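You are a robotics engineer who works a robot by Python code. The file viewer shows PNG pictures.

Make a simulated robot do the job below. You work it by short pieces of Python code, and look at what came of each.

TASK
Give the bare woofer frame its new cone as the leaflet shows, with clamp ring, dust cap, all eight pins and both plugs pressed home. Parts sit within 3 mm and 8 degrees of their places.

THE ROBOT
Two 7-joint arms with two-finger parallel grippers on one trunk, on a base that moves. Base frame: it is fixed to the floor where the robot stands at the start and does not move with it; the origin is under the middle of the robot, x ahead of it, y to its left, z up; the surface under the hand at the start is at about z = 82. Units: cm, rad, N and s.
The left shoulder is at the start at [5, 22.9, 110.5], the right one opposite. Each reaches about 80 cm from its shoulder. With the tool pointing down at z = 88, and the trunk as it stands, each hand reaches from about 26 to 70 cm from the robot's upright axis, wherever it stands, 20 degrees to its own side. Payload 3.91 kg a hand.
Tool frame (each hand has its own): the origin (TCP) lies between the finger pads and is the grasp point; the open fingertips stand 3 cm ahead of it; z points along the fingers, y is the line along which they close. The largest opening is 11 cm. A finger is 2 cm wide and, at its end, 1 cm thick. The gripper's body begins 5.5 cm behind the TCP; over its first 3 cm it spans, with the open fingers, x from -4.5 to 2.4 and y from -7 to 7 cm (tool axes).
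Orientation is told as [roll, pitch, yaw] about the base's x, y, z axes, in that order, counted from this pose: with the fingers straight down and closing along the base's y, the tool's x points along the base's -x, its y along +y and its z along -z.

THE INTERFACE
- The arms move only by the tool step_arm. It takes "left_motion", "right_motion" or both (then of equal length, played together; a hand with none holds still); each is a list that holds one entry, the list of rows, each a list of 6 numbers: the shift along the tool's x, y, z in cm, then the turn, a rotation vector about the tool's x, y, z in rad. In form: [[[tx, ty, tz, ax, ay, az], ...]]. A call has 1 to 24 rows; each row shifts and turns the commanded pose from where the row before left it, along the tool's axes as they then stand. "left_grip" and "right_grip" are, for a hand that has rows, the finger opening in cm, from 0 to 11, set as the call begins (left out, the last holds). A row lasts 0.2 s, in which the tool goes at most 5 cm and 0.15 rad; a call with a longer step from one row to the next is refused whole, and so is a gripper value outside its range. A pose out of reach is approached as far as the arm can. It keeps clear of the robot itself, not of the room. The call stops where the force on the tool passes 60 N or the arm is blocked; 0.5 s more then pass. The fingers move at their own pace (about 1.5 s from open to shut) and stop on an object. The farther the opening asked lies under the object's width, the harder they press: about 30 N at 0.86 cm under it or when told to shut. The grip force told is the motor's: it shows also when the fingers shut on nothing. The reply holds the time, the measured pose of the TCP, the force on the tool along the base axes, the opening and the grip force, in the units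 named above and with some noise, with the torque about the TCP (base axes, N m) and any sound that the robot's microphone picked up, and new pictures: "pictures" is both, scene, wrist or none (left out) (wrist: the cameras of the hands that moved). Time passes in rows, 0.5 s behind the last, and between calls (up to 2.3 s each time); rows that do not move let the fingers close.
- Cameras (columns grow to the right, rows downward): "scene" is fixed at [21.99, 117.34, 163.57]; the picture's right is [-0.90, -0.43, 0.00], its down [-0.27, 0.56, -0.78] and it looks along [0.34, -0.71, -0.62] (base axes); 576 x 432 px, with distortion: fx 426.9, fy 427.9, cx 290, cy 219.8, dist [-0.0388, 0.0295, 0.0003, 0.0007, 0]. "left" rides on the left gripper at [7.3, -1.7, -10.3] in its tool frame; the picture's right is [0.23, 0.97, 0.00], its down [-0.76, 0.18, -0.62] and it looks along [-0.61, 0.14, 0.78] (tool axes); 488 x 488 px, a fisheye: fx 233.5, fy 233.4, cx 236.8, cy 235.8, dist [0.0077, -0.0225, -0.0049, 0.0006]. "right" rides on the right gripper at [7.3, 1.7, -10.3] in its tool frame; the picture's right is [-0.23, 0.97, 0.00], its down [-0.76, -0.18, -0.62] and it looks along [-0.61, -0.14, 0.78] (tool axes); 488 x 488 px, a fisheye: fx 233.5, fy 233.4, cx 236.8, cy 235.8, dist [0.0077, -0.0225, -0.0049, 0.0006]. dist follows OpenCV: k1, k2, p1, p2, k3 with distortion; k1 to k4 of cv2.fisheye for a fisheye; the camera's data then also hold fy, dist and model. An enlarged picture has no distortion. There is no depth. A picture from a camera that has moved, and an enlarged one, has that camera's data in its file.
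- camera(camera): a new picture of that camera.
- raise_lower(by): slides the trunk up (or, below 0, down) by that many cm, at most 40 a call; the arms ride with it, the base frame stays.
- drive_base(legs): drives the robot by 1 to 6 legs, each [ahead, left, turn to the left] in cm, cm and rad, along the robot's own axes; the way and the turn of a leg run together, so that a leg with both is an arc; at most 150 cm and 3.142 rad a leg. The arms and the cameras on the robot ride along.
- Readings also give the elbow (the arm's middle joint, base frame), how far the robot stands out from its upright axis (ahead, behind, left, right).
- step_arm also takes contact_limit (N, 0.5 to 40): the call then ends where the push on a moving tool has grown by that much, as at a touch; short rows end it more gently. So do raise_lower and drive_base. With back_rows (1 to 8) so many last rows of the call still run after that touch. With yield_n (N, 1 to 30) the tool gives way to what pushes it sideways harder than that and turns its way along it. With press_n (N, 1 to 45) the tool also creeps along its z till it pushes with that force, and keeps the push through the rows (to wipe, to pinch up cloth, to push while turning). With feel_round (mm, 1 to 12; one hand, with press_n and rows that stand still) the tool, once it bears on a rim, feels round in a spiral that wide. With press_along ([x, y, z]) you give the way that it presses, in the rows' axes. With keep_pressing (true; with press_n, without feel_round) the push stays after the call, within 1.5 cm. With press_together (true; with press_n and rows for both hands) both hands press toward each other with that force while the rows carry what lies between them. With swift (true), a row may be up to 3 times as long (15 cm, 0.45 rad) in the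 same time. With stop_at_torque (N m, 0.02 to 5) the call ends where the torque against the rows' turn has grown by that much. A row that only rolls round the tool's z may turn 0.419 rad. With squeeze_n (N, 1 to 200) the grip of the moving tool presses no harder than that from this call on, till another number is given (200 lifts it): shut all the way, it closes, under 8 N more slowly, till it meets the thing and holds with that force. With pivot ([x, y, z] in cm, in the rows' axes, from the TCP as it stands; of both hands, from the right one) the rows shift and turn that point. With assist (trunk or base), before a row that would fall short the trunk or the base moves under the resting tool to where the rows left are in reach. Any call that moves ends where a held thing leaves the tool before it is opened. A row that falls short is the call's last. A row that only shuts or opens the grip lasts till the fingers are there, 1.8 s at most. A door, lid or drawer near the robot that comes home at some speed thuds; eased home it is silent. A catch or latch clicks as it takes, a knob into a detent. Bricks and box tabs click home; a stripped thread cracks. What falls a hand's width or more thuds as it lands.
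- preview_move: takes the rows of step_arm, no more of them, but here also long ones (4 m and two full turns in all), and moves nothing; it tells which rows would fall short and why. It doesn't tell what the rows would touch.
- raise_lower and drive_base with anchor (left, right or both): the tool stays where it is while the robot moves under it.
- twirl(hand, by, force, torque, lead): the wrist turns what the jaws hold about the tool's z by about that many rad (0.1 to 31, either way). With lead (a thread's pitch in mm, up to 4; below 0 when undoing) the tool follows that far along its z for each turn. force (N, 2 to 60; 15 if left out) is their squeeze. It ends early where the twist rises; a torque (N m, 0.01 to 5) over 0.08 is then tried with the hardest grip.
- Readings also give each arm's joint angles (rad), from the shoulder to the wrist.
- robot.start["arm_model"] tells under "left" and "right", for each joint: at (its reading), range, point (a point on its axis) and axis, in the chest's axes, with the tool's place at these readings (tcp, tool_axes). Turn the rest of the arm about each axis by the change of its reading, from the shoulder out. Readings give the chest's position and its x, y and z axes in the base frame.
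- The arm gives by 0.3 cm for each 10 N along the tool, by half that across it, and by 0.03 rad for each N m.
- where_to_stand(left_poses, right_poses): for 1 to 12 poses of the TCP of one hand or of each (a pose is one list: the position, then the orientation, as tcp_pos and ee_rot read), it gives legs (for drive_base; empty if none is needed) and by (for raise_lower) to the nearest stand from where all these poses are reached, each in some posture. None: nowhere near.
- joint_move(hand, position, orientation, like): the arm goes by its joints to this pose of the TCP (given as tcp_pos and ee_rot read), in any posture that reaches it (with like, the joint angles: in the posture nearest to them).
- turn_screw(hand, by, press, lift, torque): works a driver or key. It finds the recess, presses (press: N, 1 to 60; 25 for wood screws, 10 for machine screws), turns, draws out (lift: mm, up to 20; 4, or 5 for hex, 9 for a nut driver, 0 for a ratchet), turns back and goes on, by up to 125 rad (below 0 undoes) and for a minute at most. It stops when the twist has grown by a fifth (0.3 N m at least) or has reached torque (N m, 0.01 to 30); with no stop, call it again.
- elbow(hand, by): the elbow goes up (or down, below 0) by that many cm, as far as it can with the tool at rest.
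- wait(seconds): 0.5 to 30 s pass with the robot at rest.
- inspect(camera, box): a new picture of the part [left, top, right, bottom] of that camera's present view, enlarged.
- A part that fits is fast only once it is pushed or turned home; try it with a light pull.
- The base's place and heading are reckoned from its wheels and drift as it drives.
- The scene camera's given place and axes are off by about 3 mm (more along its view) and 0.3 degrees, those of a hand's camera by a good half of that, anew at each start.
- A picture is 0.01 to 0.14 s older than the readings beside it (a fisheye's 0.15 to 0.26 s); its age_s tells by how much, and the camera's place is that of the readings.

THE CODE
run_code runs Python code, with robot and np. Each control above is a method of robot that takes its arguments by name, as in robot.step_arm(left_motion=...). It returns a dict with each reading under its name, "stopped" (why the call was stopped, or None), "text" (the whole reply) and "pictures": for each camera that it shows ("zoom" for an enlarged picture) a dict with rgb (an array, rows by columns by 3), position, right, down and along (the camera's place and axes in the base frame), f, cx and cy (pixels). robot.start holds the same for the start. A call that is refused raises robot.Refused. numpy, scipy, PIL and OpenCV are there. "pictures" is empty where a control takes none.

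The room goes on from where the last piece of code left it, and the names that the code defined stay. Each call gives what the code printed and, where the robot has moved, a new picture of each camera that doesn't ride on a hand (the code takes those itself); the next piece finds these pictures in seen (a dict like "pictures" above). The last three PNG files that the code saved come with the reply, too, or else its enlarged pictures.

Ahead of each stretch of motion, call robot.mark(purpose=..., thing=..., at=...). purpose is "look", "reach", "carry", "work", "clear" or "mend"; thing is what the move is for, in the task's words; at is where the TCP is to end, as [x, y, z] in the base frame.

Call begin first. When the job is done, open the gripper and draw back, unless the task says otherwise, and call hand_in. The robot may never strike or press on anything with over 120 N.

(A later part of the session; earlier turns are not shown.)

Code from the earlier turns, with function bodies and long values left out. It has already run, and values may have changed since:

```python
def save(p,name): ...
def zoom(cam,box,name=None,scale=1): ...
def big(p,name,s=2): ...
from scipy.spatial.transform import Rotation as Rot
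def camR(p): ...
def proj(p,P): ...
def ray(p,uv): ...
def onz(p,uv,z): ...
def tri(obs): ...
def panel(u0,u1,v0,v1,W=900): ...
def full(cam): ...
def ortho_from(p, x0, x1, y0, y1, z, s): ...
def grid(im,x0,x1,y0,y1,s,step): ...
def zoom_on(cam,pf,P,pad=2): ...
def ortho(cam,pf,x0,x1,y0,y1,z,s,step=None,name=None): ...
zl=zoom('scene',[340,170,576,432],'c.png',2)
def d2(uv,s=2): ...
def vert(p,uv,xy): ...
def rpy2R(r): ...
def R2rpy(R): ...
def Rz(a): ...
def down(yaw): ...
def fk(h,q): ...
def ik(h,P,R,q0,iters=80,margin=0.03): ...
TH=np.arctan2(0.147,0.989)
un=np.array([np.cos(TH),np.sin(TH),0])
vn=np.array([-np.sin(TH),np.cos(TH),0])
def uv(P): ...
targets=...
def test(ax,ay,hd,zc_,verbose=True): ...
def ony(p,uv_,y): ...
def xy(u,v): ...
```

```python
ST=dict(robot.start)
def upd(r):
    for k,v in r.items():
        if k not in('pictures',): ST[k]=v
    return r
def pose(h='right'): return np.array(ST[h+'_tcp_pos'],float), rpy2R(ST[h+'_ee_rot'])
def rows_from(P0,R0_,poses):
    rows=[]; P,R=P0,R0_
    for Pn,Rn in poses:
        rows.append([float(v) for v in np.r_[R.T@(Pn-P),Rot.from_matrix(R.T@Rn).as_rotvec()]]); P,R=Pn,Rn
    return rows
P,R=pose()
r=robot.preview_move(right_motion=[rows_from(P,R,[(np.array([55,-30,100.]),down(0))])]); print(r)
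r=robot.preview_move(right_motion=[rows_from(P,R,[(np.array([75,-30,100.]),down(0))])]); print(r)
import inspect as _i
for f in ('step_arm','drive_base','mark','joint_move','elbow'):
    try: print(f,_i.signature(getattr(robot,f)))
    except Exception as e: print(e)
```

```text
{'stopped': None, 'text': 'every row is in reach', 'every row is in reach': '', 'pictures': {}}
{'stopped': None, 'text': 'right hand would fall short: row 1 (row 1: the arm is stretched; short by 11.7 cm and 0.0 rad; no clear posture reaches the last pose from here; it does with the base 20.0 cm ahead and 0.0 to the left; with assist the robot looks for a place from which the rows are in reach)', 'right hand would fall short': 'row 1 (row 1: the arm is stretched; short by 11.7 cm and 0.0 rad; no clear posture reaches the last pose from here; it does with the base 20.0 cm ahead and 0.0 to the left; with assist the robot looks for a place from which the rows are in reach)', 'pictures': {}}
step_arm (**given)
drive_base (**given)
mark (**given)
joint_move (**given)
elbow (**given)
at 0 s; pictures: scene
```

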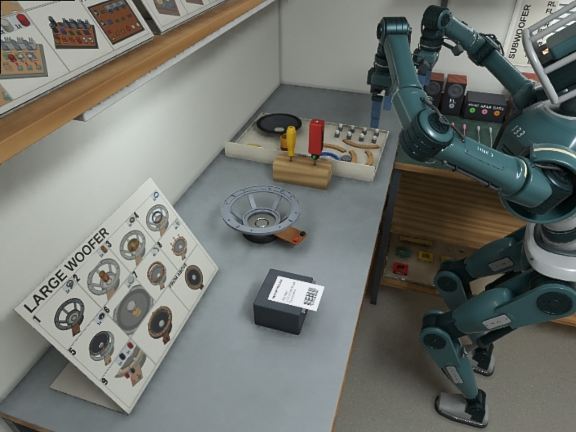

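```python
# keep sharp start views for later calibration
zLf0=zoom('left',[255,195,345,285]); zRt0=zoom('right',[160,165,245,250]); zRt1=zoom('right',[225,165,310,250])
robot.mark(purpose='reach',thing='voice coil',at=[63,19,114])
r=upd(robot.raise_lower(by=14,anchor='both')); print(r['text'])
L1=full('left'); R1=full('right'); big(L1,'a.png',1.5)
```

```text
time: 2.5
left_tcp_pos: [45.74, 12.05, 117.27]
left_ee_rot: [-0.001, 0.001, -0.001]
left_contact_force: [-0.1, 0.3, 0.2]
left_wrist_torque: [0.0, 0.0, -0.02]
left_finger_gap: 10.99
left_finger_force: 0.2
left_joint angles: [1.782, 0.565, -1.47, 1.676, -1.368, 1.763, -2.004]
left_elbow: [31.55, 37.77, 130.13]
right_tcp_pos: [40.9, -20.42, 114.03]
right_ee_rot: [-0.001, -0.001, -0.001]
right_contact_force: [-0.2, 0.6, 0.3]
right_wrist_torque: [-0.01, 0.01, 0.0]
right_finger_gap: 11.02
right_finger_force: 0.1
right_joint angles: [1.71, 0.892, -1.45, 1.97, 1.744, -1.745, 1.1]
right_elbow: [25.91, -45.65, 127.37]
trunk travel left (down, up): [-46.5, 3.8]
robot x, y, heading: [0.13, 0.33, 0.004]
stands out: [50.2, 29.5, 44.1, 52.0]
chest position: [-0.07, -0.04, 124.37]
chest axes: [[1.0, 0.0, 0.0001], [0.0, 1.0, 0.0], [-0.0001, 0.0, 1.0]]
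at 3 s; pictures: scene, a.png
```

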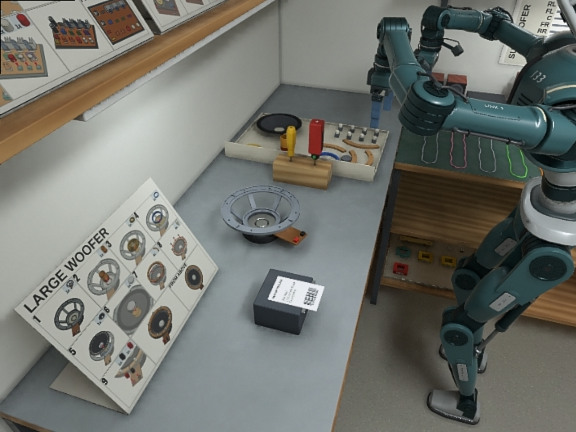

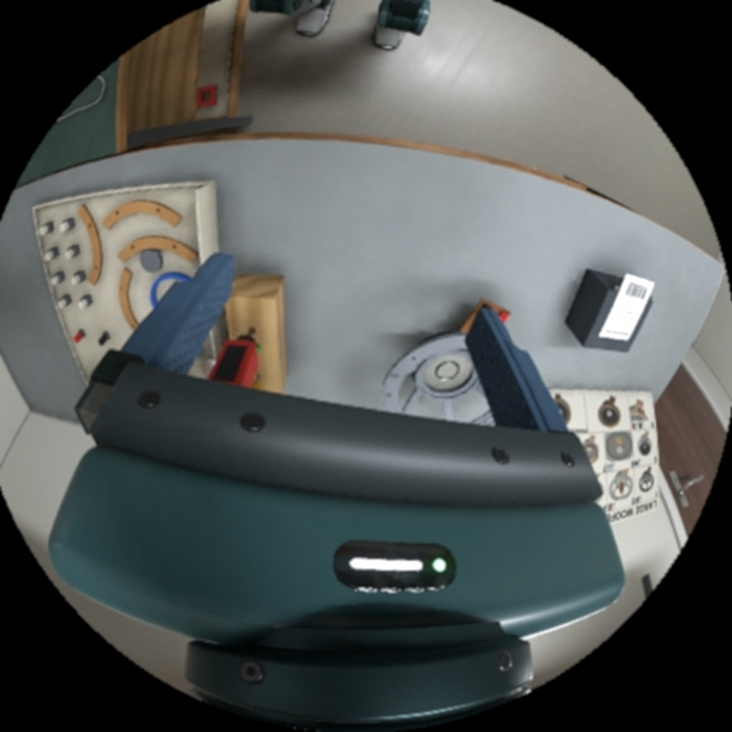

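```python
def leg_to(x,y,hd):
    x0,y0,h0=ST['robot x, y, heading']; th=hd-h0
    d=Rz(-h0-th/2)@np.array([x-x0,y-y0,0])/np.sinc(th/2/np.pi)
    return [float(d[0]),float(d[1]),float(th)]
zl2=zoom('scene',[340,170,576,432],'a.png',2)
lg=leg_to(*xy(13.0,2.0),np.radians(28)); print(lg,xy(13,2))
r=upd(robot.drive_base(legs=[lg])); print(r['text'])
zl3=zoom('scene',[340,170,576,432],'b.png',2)
```

```text
[13.054738008115484, 0.4238496376163229, 0.4846921905584123] [12.565  3.89 ]
time: 4.7
left_tcp_pos: [47.1, 35.64, 117.28]
left_ee_rot: [0.001, -0.001, 0.489]
left_contact_force: [0.5, 0.1, 0.0]
left_wrist_torque: [-0.02, -0.01, 0.02]
left_finger_gap: 10.99
left_finger_force: 0.2
left_joint angles: [1.784, 0.565, -1.47, 1.676, -1.367, 1.765, -2.004]
left_elbow: [22.3, 51.93, 130.24]
right_tcp_pos: [58.05, 4.75, 114.06]
right_ee_rot: [0.0, 0.001, 0.488]
right_contact_force: [0.1, -0.4, -1.2]
right_wrist_torque: [-0.01, 0.01, -0.04]
right_finger_gap: 11.02
right_finger_force: 0.0
right_joint angles: [1.712, 0.89, -1.45, 1.969, 1.745, -1.747, 1.1]
right_elbow: [56.58, -24.8, 127.34]
trunk travel left (down, up): [-46.2, 4.1]
robot x, y, heading: [12.56, 3.57, 0.485]
stands out: [50.2, 29.5, 44.1, 52.0]
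chest position: [12.36, 3.49, 124.32]
chest axes: [[0.8826, 0.47, -0.0002], [-0.47, 0.8826, -0.0001], [0.0001, 0.0002, 1.0]]
at 5 s; pictures: scene, a.png, b.png
```

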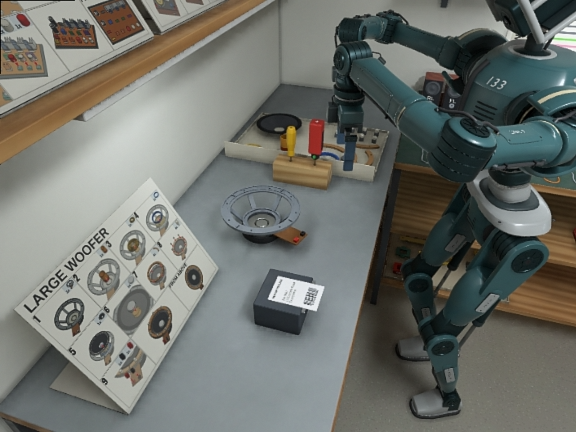

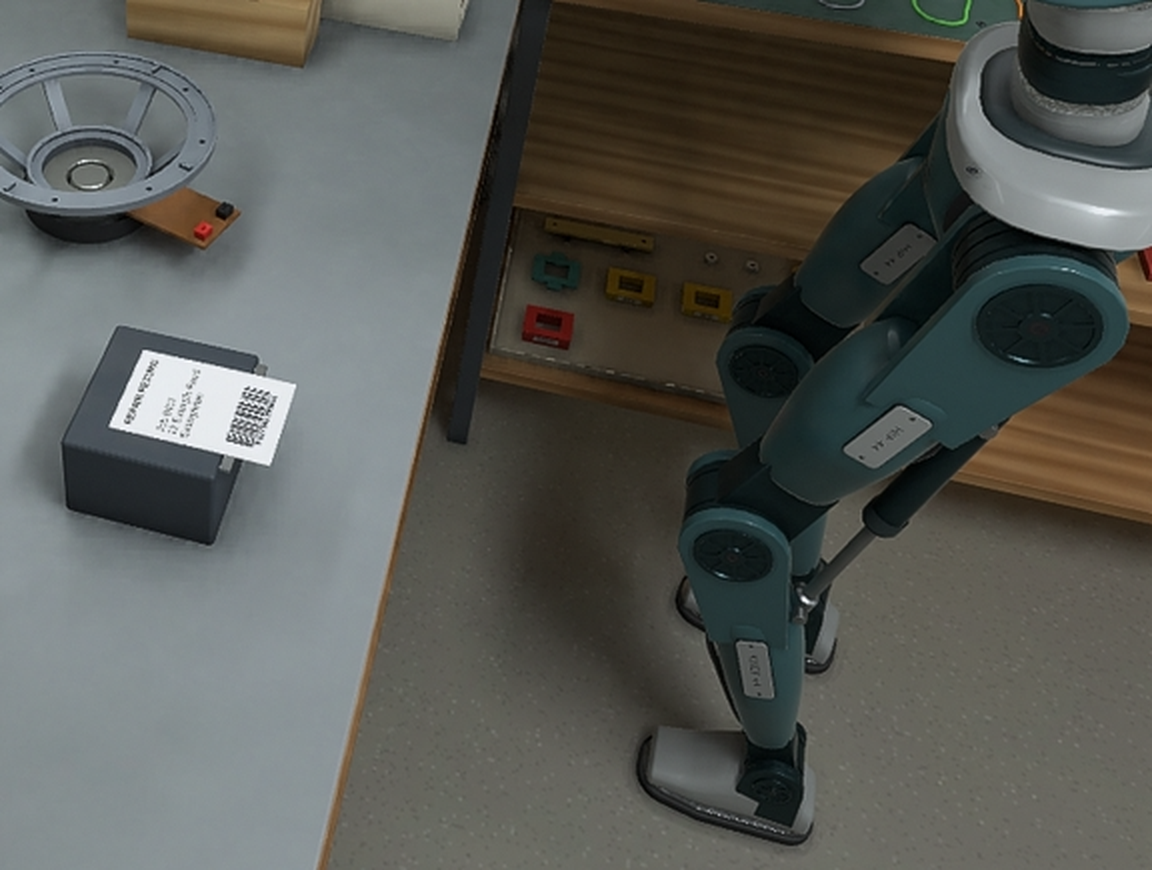

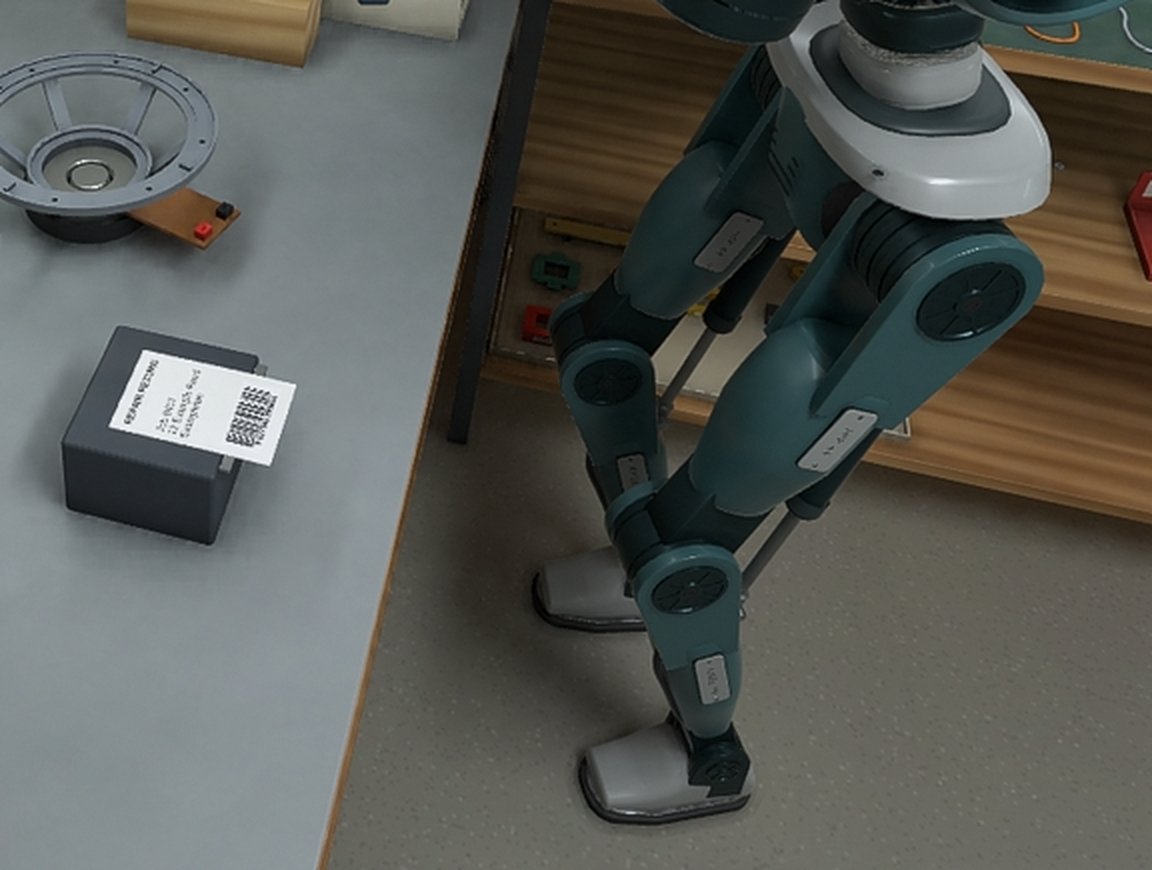

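```python
L2=full('left'); R2=full('right'); big(L2,'a.png',2); big(R2,'b.png',2)
print('feet',onz(zl3,d2([(533,595),(560,628),(580,775),(620,820)]),1))
print([uv(p) for p in onz(zl3,d2([(533,595),(560,628)]),1)])
for k in ('coil','conerim','plugR','f1','f2','fc'):
    r=robot.where_to_stand(right_poses=[list(targets[k])+[0,0,0]]); print(k,r.get('legs'),r.get('by'))
zb3=zoom('scene',[440,0,576,200],'c.png',2)
```

```text
feet [[28.336 -4.061  1.   ]
 [23.832 -0.632  1.   ]
 [16.731 18.285  1.   ]
 [11.214 21.722  1.   ]]
[(np.float64(27.431145775086055), np.float64(-8.182456909451373)), (np.float64(23.479638222658316), np.float64(-4.129174412860712))]
coil [[0.0, 0.0, 0.524]] -10.0
conerim None None
plugR [[0.0, 0.0, 0.262]] -20.0
f1 [[7.5, 22.5, 0.0], [0.0, 0.0, 1.047]] -10.0
f2 [[7.5, 22.5, 0.0], [0.0, 0.0, 1.047]] 0.0
fc [[7.5, 22.5, 0.0], [0.0, 0.0, 0.262]] -10.0
at 5 s; pictures: scene, a.png, b.png, c.png
```

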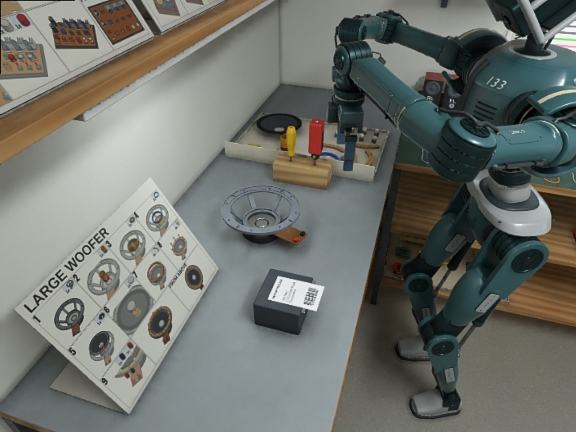

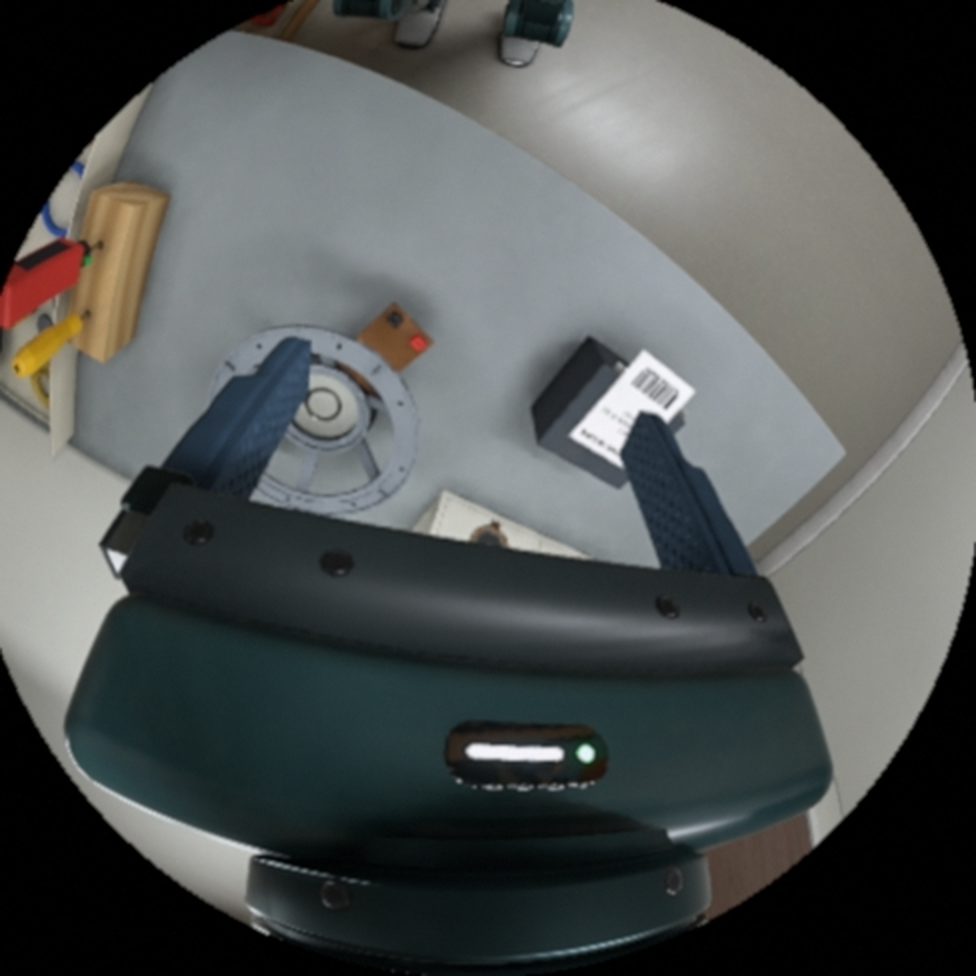

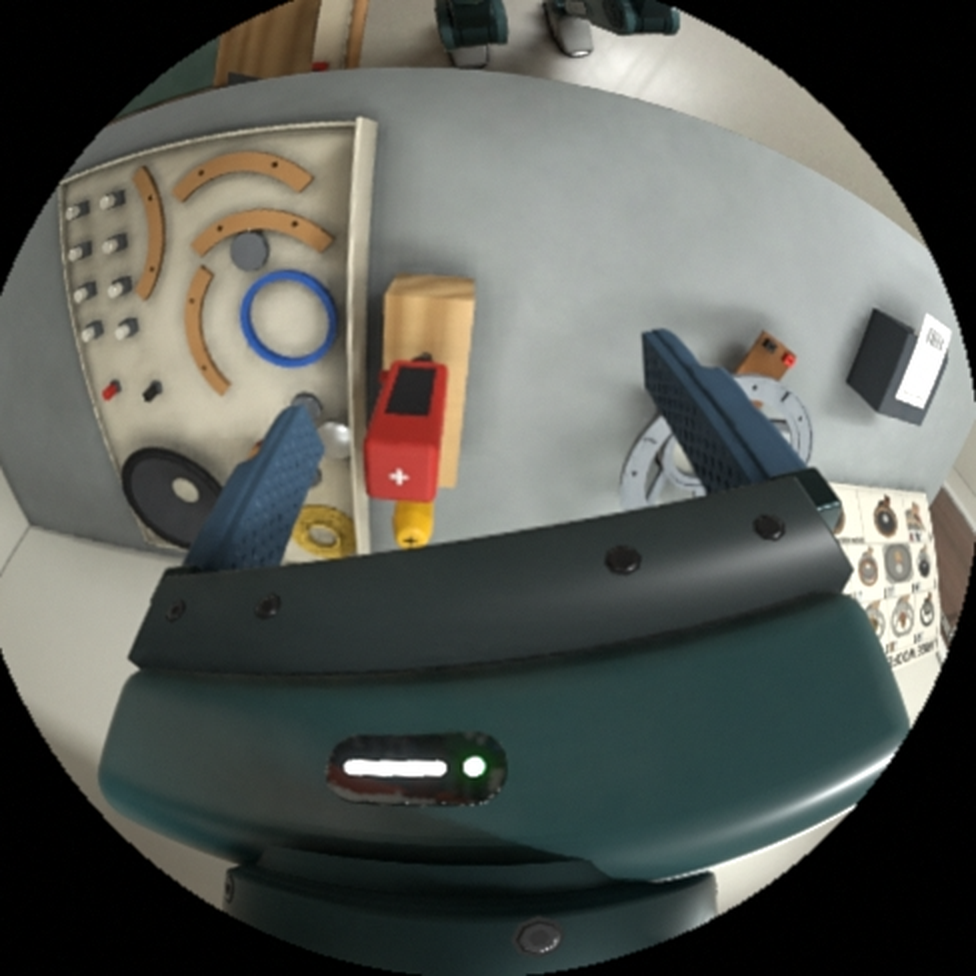

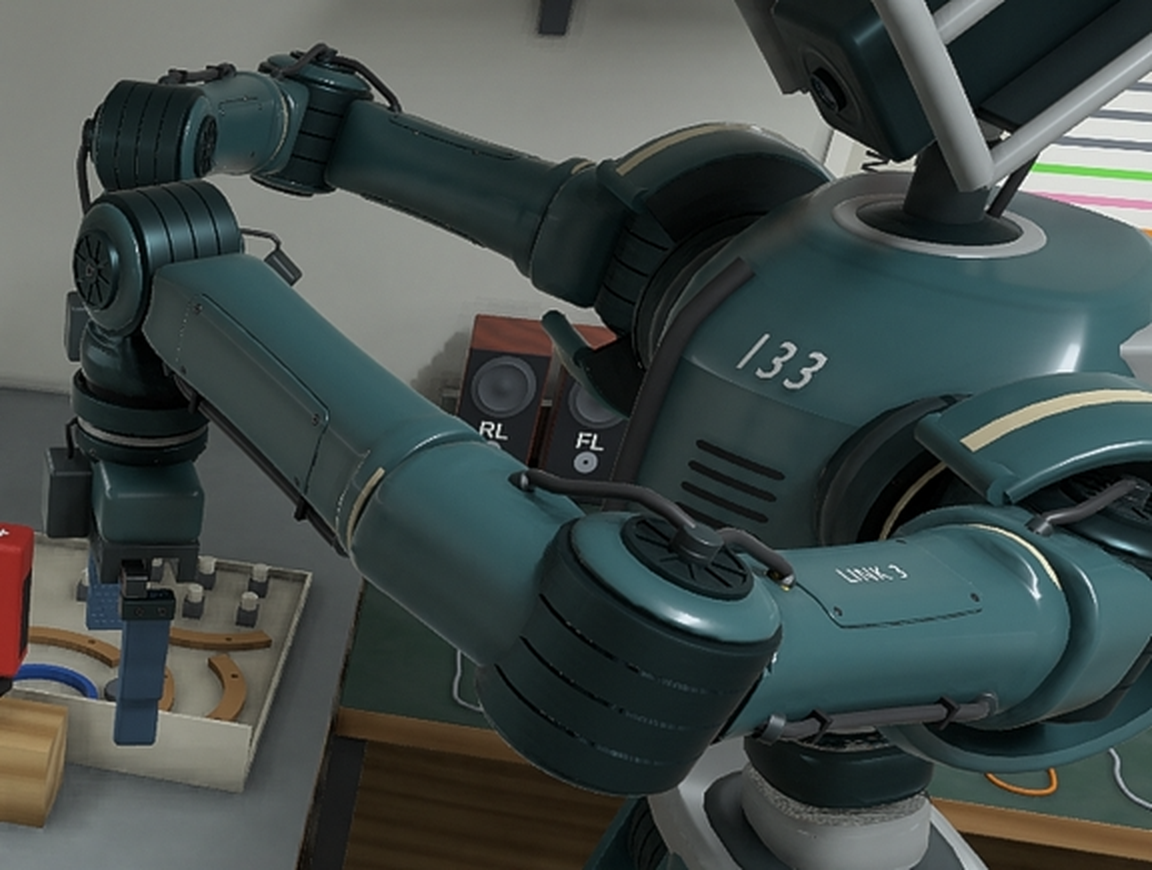

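```python
im,zR2a=ortho('right',R2,74,110,-40,0,82.4,26,2,'a.png')
zR2c=zoom('right',[55,215,120,280],'b.png',2)
zR2s=zoom('right',[130,190,225,285],'c.png',2)
zR2t=zoom('right',[80,65,180,165]); zR2p=zoom('right',[30,85,110,210]); zL2f=zoom('left',[100,145,220,265]); zR2f=zoom('right',[305,160,415,270])
```

```text
at 5 s; pictures: a.png, b.png, c.png
```

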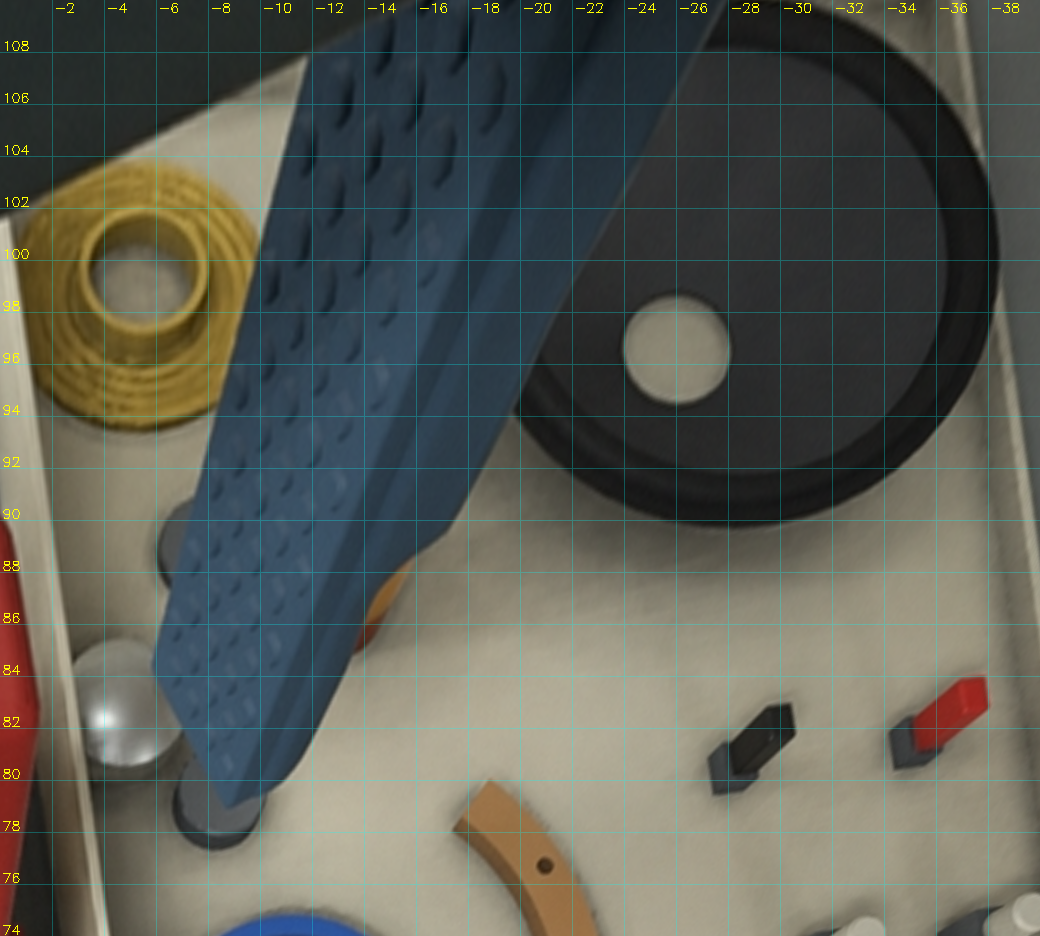

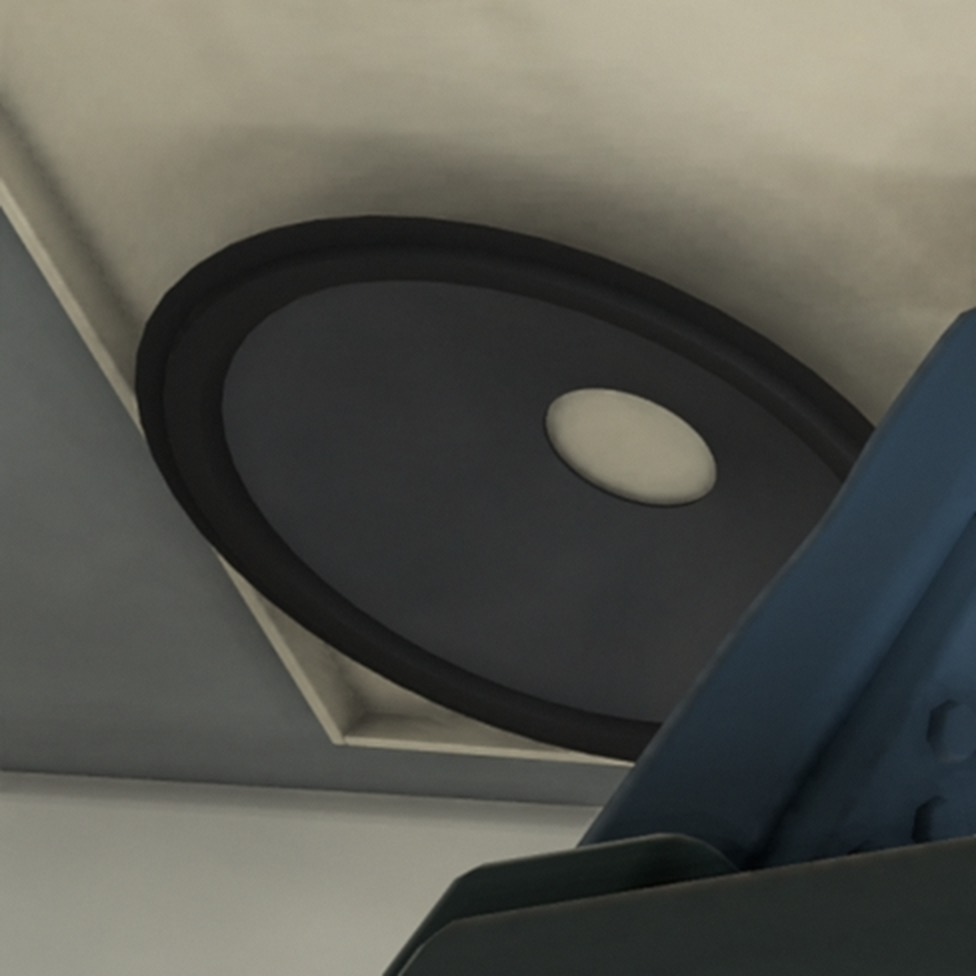

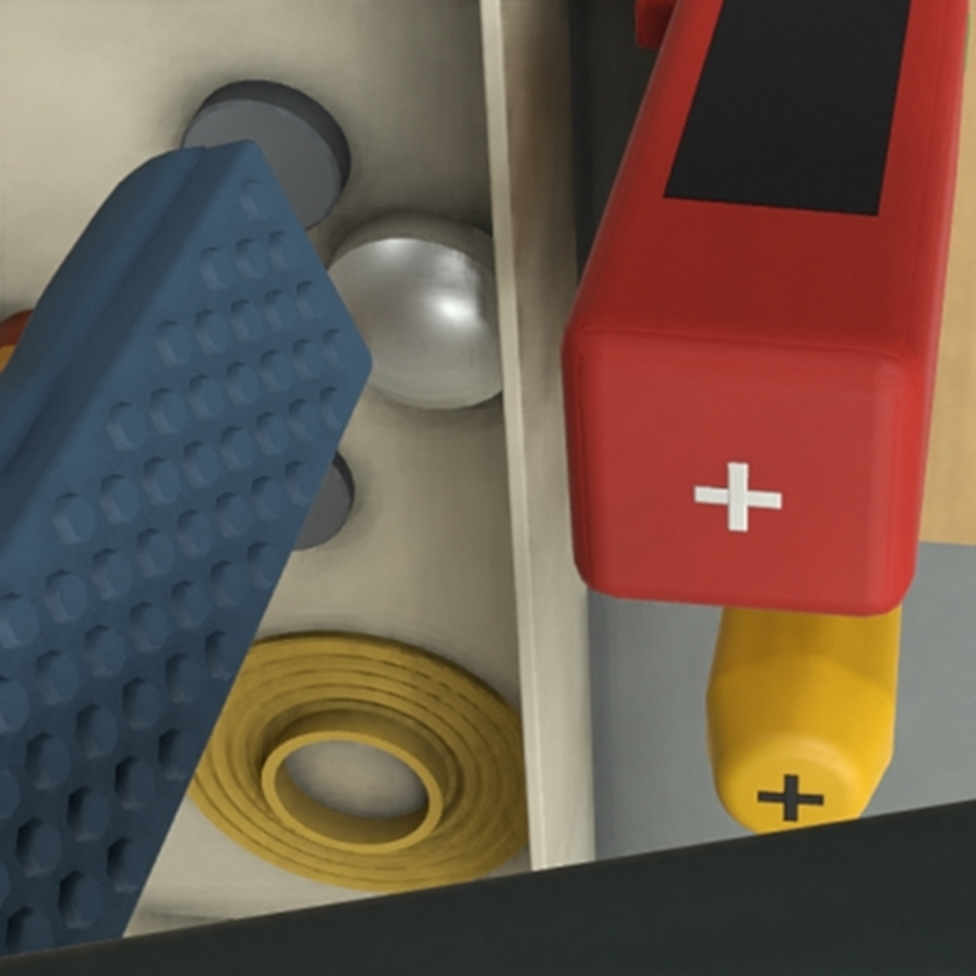

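```python
lg=leg_to(*xy(21.3,4.5),TH+np.radians(41)); print(lg,xy(21.3,4.5))
r=upd(robot.drive_base(legs=[lg])); print(r['text'])
L3=full('left'); R3=full('right'); big(L3,'a.png',2); big(R3,'b.png',2)
```

```text
[8.68695724569383, -1.7733733123845599, 0.3781396961838811] [20.407  7.583]
time: 7.7
left_tcp_pos: [46.14, 38.84, 117.4]
left_ee_rot: [0.0, 0.0, 0.572]
left_contact_force: [-0.1, 0.3, 0.0]
left_wrist_torque: [-0.02, 0.0, 0.01]
left_finger_gap: 10.99
left_finger_force: 0.1
left_joint angles: [1.784, 0.565, -1.47, 1.676, -1.367, 1.765, -2.004]
left_elbow: [20.21, 53.32, 130.22]
right_tcp_pos: [59.64, 9.05, 114.01]
right_ee_rot: [0.001, -0.001, 0.569]
right_contact_force: [0.6, -0.9, -0.5]
right_wrist_torque: [-0.02, 0.0, -0.03]
right_finger_gap: 11.02
right_finger_force: 0.0
right_joint angles: [1.712, 0.892, -1.45, 1.969, 1.745, -1.747, 1.1]
right_elbow: [60.44, -20.72, 127.17]
trunk travel left (down, up): [-46.2, 4.1]
robot x, y, heading: [13.99, 4.13, 0.574]
stands out: [50.2, 29.5, 44.1, 52.0]
chest position: [14.04, 4.15, 124.15]
chest axes: [[0.8413, 0.5405, 0.0], [-0.5405, 0.8413, 0.0], [0.0, 0.0, 1.0]]
stops so far: 1
stopped in leg 1: the robot was blocked (the scanner: something stands in the base's way); the commanded pose is now the measured one
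at 8 s; pictures: scene, a.png, b.png
```

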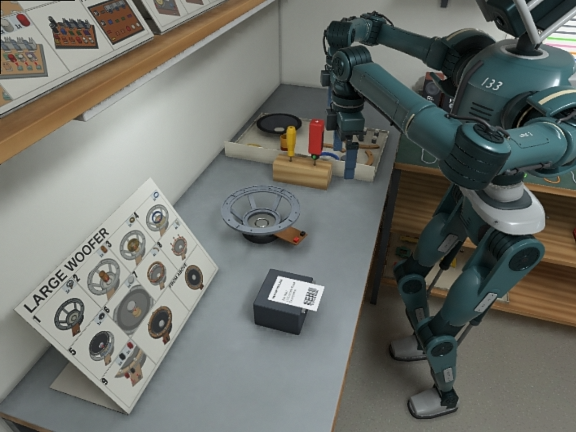

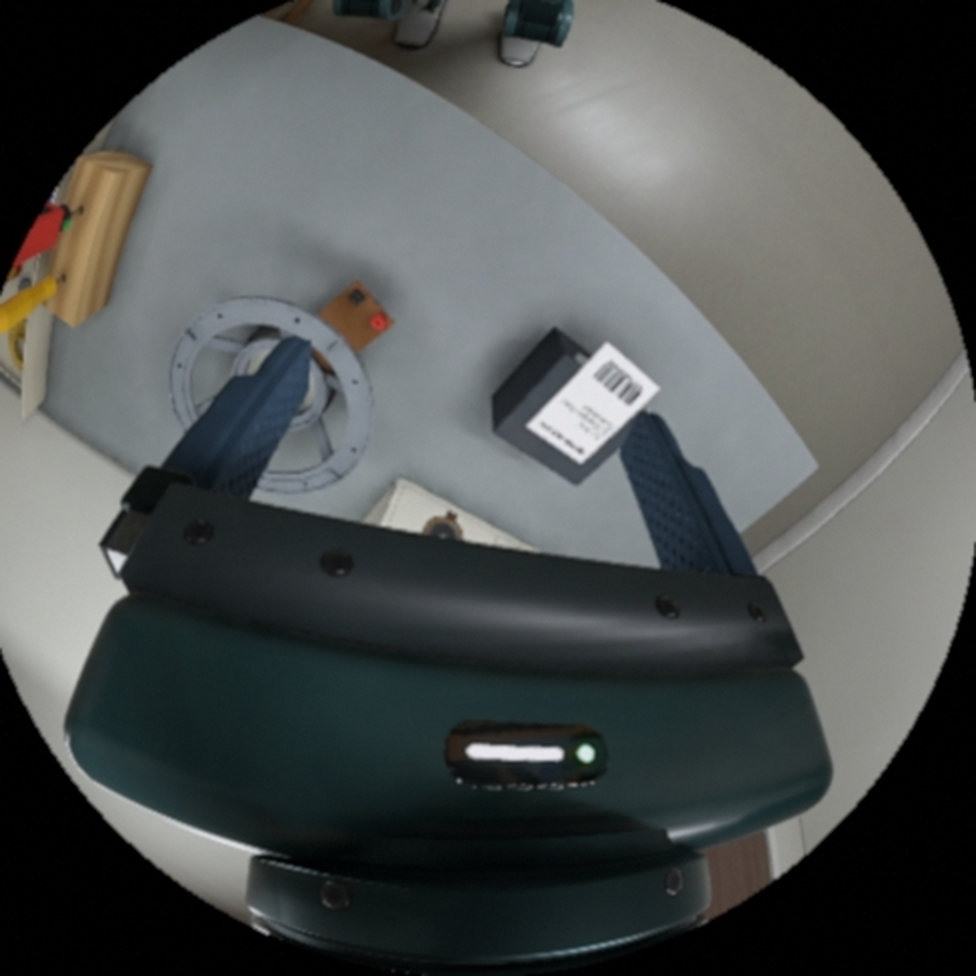

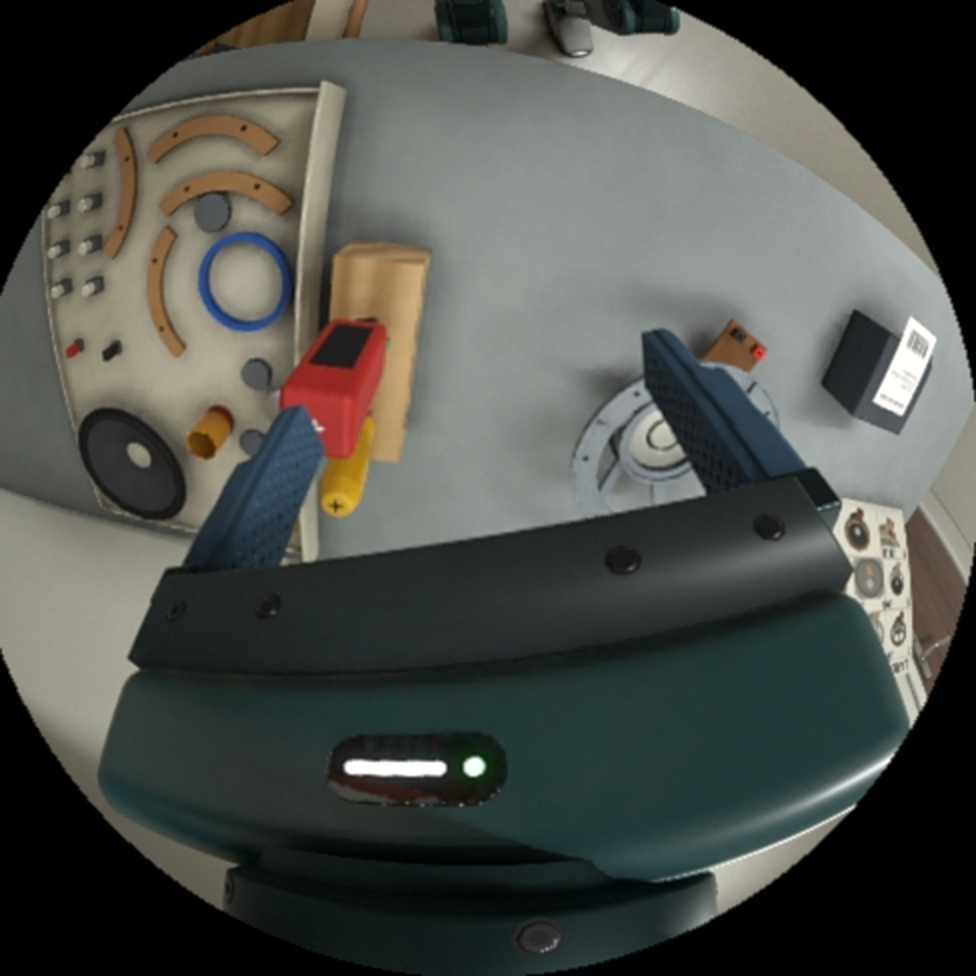

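```python
zR3a=zoom('right',[30,190,140,270],'a.png',2); zR3f=zoom('right',[280,150,395,265]); zL3f=zoom('left',[80,135,200,255]); zR3t=zoom('right',[70,50,170,170])
def W(u,v,z): return u*un+v*vn+np.array([0,0,z])
def emul(stand,P,R):
    ax,ay,hd,zs=stand; c=np.array(ST['chest position']); Rc=np.array(ST['chest axes']).T
    M=Rc@Rz(-hd); return c+M@(P-np.array([ax,ay,zs])),M@R
def interp(P0,R0_,wps,ds=4.0,da=0.13):
    out=[]
    for P1,R1_ in wps:
        rv=Rot.from_matrix(R0_.T@R1_).as_rotvec(); n=int(max(1,np.ceil(np.linalg.norm(P1-P0)/ds),np.ceil(np.linalg.norm(rv)/da)))
        for i in range(1,n+1): out.append((P0+(P1-P0)*i/n,R0_@Rot.from_rotvec(rv*i/n).as_matrix()))
        P0,R0_=P1,R1_
    return out
def prev(wps,h='right'):
    P,R=pose(h); return robot.preview_move(**{h+'_motion':[rows_from(P,R,wps)]})['text']
for th,va,zs in ((55,5,120),(48,7,118),(60,3,120)):
    st=(*xy(14,va),TH+np.radians(th),zs); y0=down(TH-0.2)
    path=[(W(66,0,112),y0),(W(62,-25,108),y0),(W(52,-48,95),y0),(W(52,-48,86.5),y0),(W(52,-48,95),y0),(W(62,-25,110),y0),(W(66,0,112),y0),(W(82.3,30.2,103),y0),(W(82.3,30.2,95),y0),(W(85.4,24.7,95),y0),(W(66,0,112),y0),(W(70,-30,105),y0),(W(75,-46.5,86.7),y0),(W(75,-46.5,95),y0),(W(88.5,-25.6,89),y0)]
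    print(th,va,zs,prev([emul(st,*w) for w in path]))
```

```text
55 5 120 right hand would fall short: row 2, 3, 4, 5, 6 (row 2: joint 2, 6 at its end (1 is at the shoulder); short by 0.6 cm and 0.0 rad; another posture of the arm reaches the last pose; with assist the robot looks for a place from which the rows are in reach)
48 7 118 right hand would fall short: row 3, 4, 5, 6 (row 3: joint 2, 6 at its end (1 is at the shoulder); short by 20.7 cm and 0.0 rad; another posture of the arm reaches the last pose; with assist the robot looks for a place from which the rows are in reach)
60 3 120 right hand would fall short: row 2, 3, 4, 5, 6, 7 (row 2: joint 2, 6 at its end (1 is at the shoulder); short by 5.4 cm and 0.0 rad; another posture of the arm reaches the last pose; with assist the robot looks for a place from which the rows are in reach)
at 8 s; pictures: scene, a.png
```

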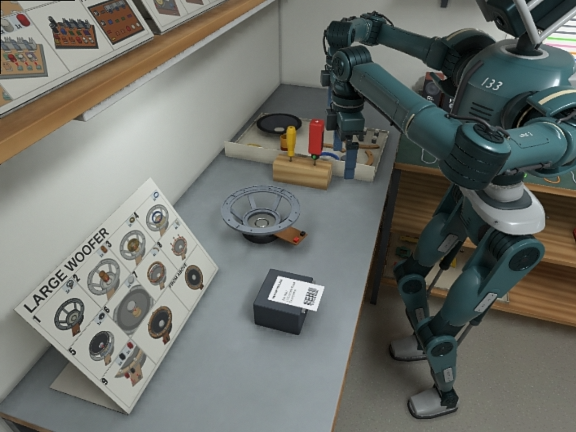

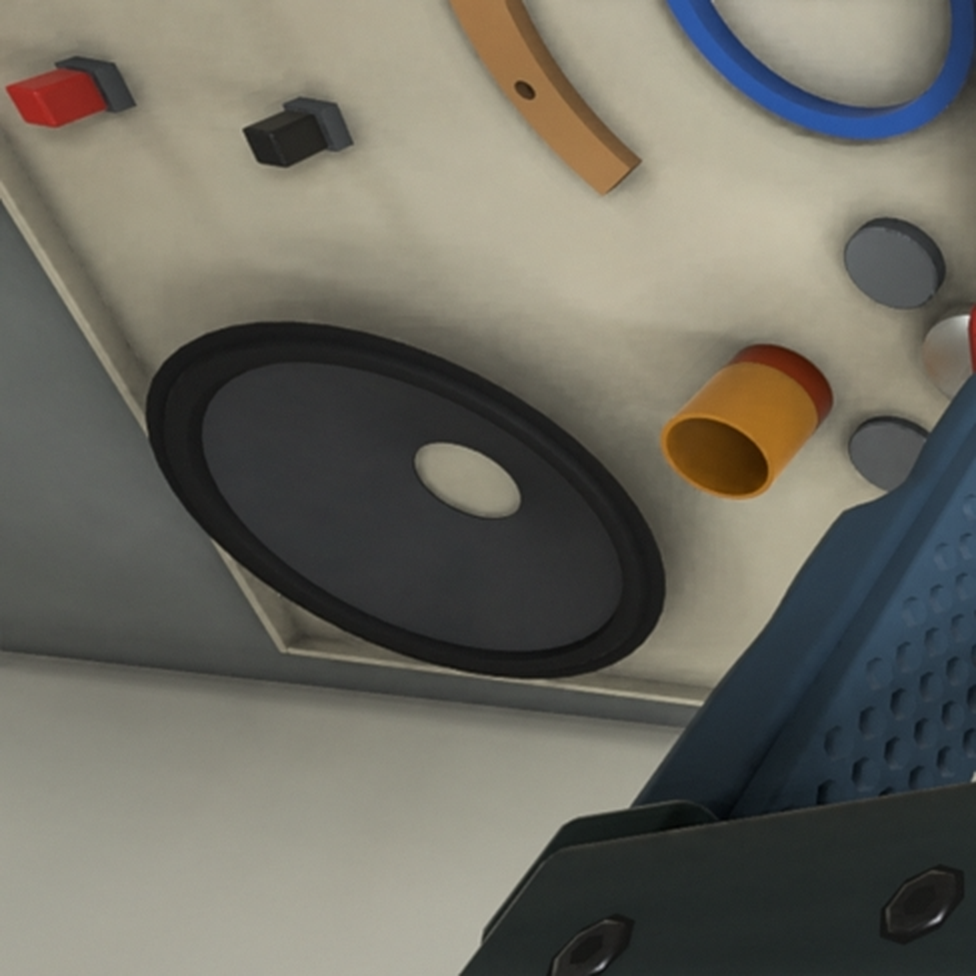

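```python
def short(t): return t.split('; another')[0].split('; no clear')[0][27:160] if 'short' in t else 'ok'
for th,va,zs in ((35,7,120),(42,7,120),(48,6,120),(55,5,120),(42,7,126),(48,6,126),(55,5,126)):
    st=(*xy(14,va),TH+np.radians(th),zs); y0=down(TH-0.2)
    for nm,mid in (('wide',[(W(74,0,111),y0),(W(74,-18,110),y0),(W(68,-38,92),y0)]),('low',[(W(66,0,111),y0),(W(66,-16,110),y0),(W(66,-24,92),y0)])):
        res=[]
        for tg in ((67,-48),(57,-48),(52,-48),(52,-42)):
            path=mid+[(W(*tg,92),y0),(W(*tg,86.5),y0)]
            res.append(short(prev([emul(st,*w) for w in path]))[:70])
        print(th,va,zs,nm,res)
```

```text
35 7 120 wide ['ok', 'ok', 'ok', 'ok']
35 7 120 low ['ok', 'ok', 'ok', 'ok']
42 7 120 wide ['ok', 'ok', 'ok', 'ok']
42 7 120 low ['ok', 'ok', 'ok', 'ok']
48 6 120 wide ['ok', 'ok', 'ok', 'ok']
48 6 120 low ['ok', 'ok', 'ok', 'ok']
55 5 120 wide ['ok', 'ok', 'ok', 'ok']
55 5 120 low ['ok', 'ok', 'ok', 'ok']
42 7 126 wide ['ok', 'ok', 'ok', 'ok']
42 7 126 low ['ok', 'ok', 'ok', 'ok']
48 6 126 wide ['ok', 'ok', 'ok', 'ok']
48 6 126 low ['ok', 'ok', 'ok', 'ok']
55 5 126 wide ['ok', 'ok', 'ok', 'ok']
55 5 126 low ['ok', 'ok', 'ok', 'ok']
at 8 s; pictures: scene
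```

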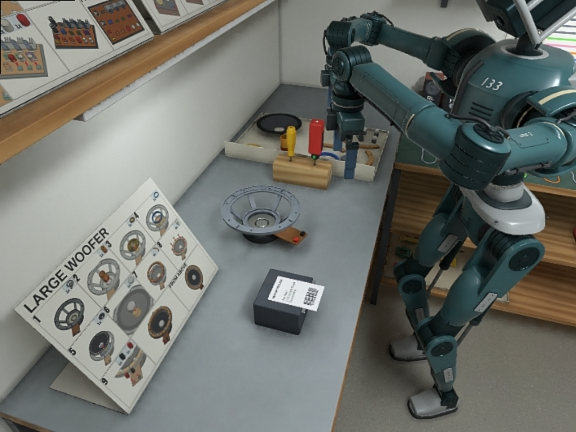

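```python
x0,y0_,h0=ST['robot x, y, heading']
tx,ty=xy(13.9,5.0)
d=Rz(-h0)@np.array([tx-x0,ty-y0_,0])
legs=[[float(d[0]),float(d[1]),0.0],[0.0,0.0,float(TH+np.radians(55)-h0)]]; print(legs)
robot.mark(purpose='reach',thing='voice coil',at=[59.6,9.0,114])
r=upd(robot.drive_base(legs=legs,anchor='right')); print(r['text'])
R4=full('right'); big(R4,'a.png',1.5); print(uv(ST['robot x, y, heading'][:2]))
```

```text
[[0.7328537672143658, 2.9310500786603324, 0.0], [0.0, 0.0, 0.5334857914630874]]
time: 13.4
left_tcp_pos: [22.62, 53.29, 117.38]
left_ee_rot: [-0.001, -0.001, 1.114]
left_contact_force: [0.1, -0.3, -0.1]
left_wrist_torque: [-0.01, -0.01, -0.01]
left_finger_gap: 10.99
left_finger_force: 0.1
left_joint angles: [1.789, 0.564, -1.466, 1.67, -1.363, 1.77, -2.004]
left_elbow: [-6.69, 52.35, 129.88]
right_tcp_pos: [59.58, 9.32, 113.99]
right_ee_rot: [0.003, -0.004, 0.578]
right_contact_force: [-1.2, 0.4, 0.2]
right_wrist_torque: [-0.05, 0.02, 0.03]
right_finger_gap: 11.02
right_finger_force: 0.1
right_joint angles: [1.728, 1.89, -1.311, 2.372, 1.838, -1.883, 1.052]
right_elbow: [59.53, -19.39, 123.1]
trunk travel left (down, up): [-45.9, 4.4]
robot x, y, heading: [13.8, 6.98, 1.113]
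stands out: [50.2, 29.5, 44.1, 59.2]
chest position: [13.22, 6.75, 123.9]
chest axes: [[0.4414, 0.8973, 0.0], [-0.8973, 0.4414, -0.0001], [-0.0001, 0.0001, 1.0]]
stops so far: 1
(np.float64(14.676241426347865), np.float64(4.875278206989915))
at 13 s; pictures: scene, a.png
```

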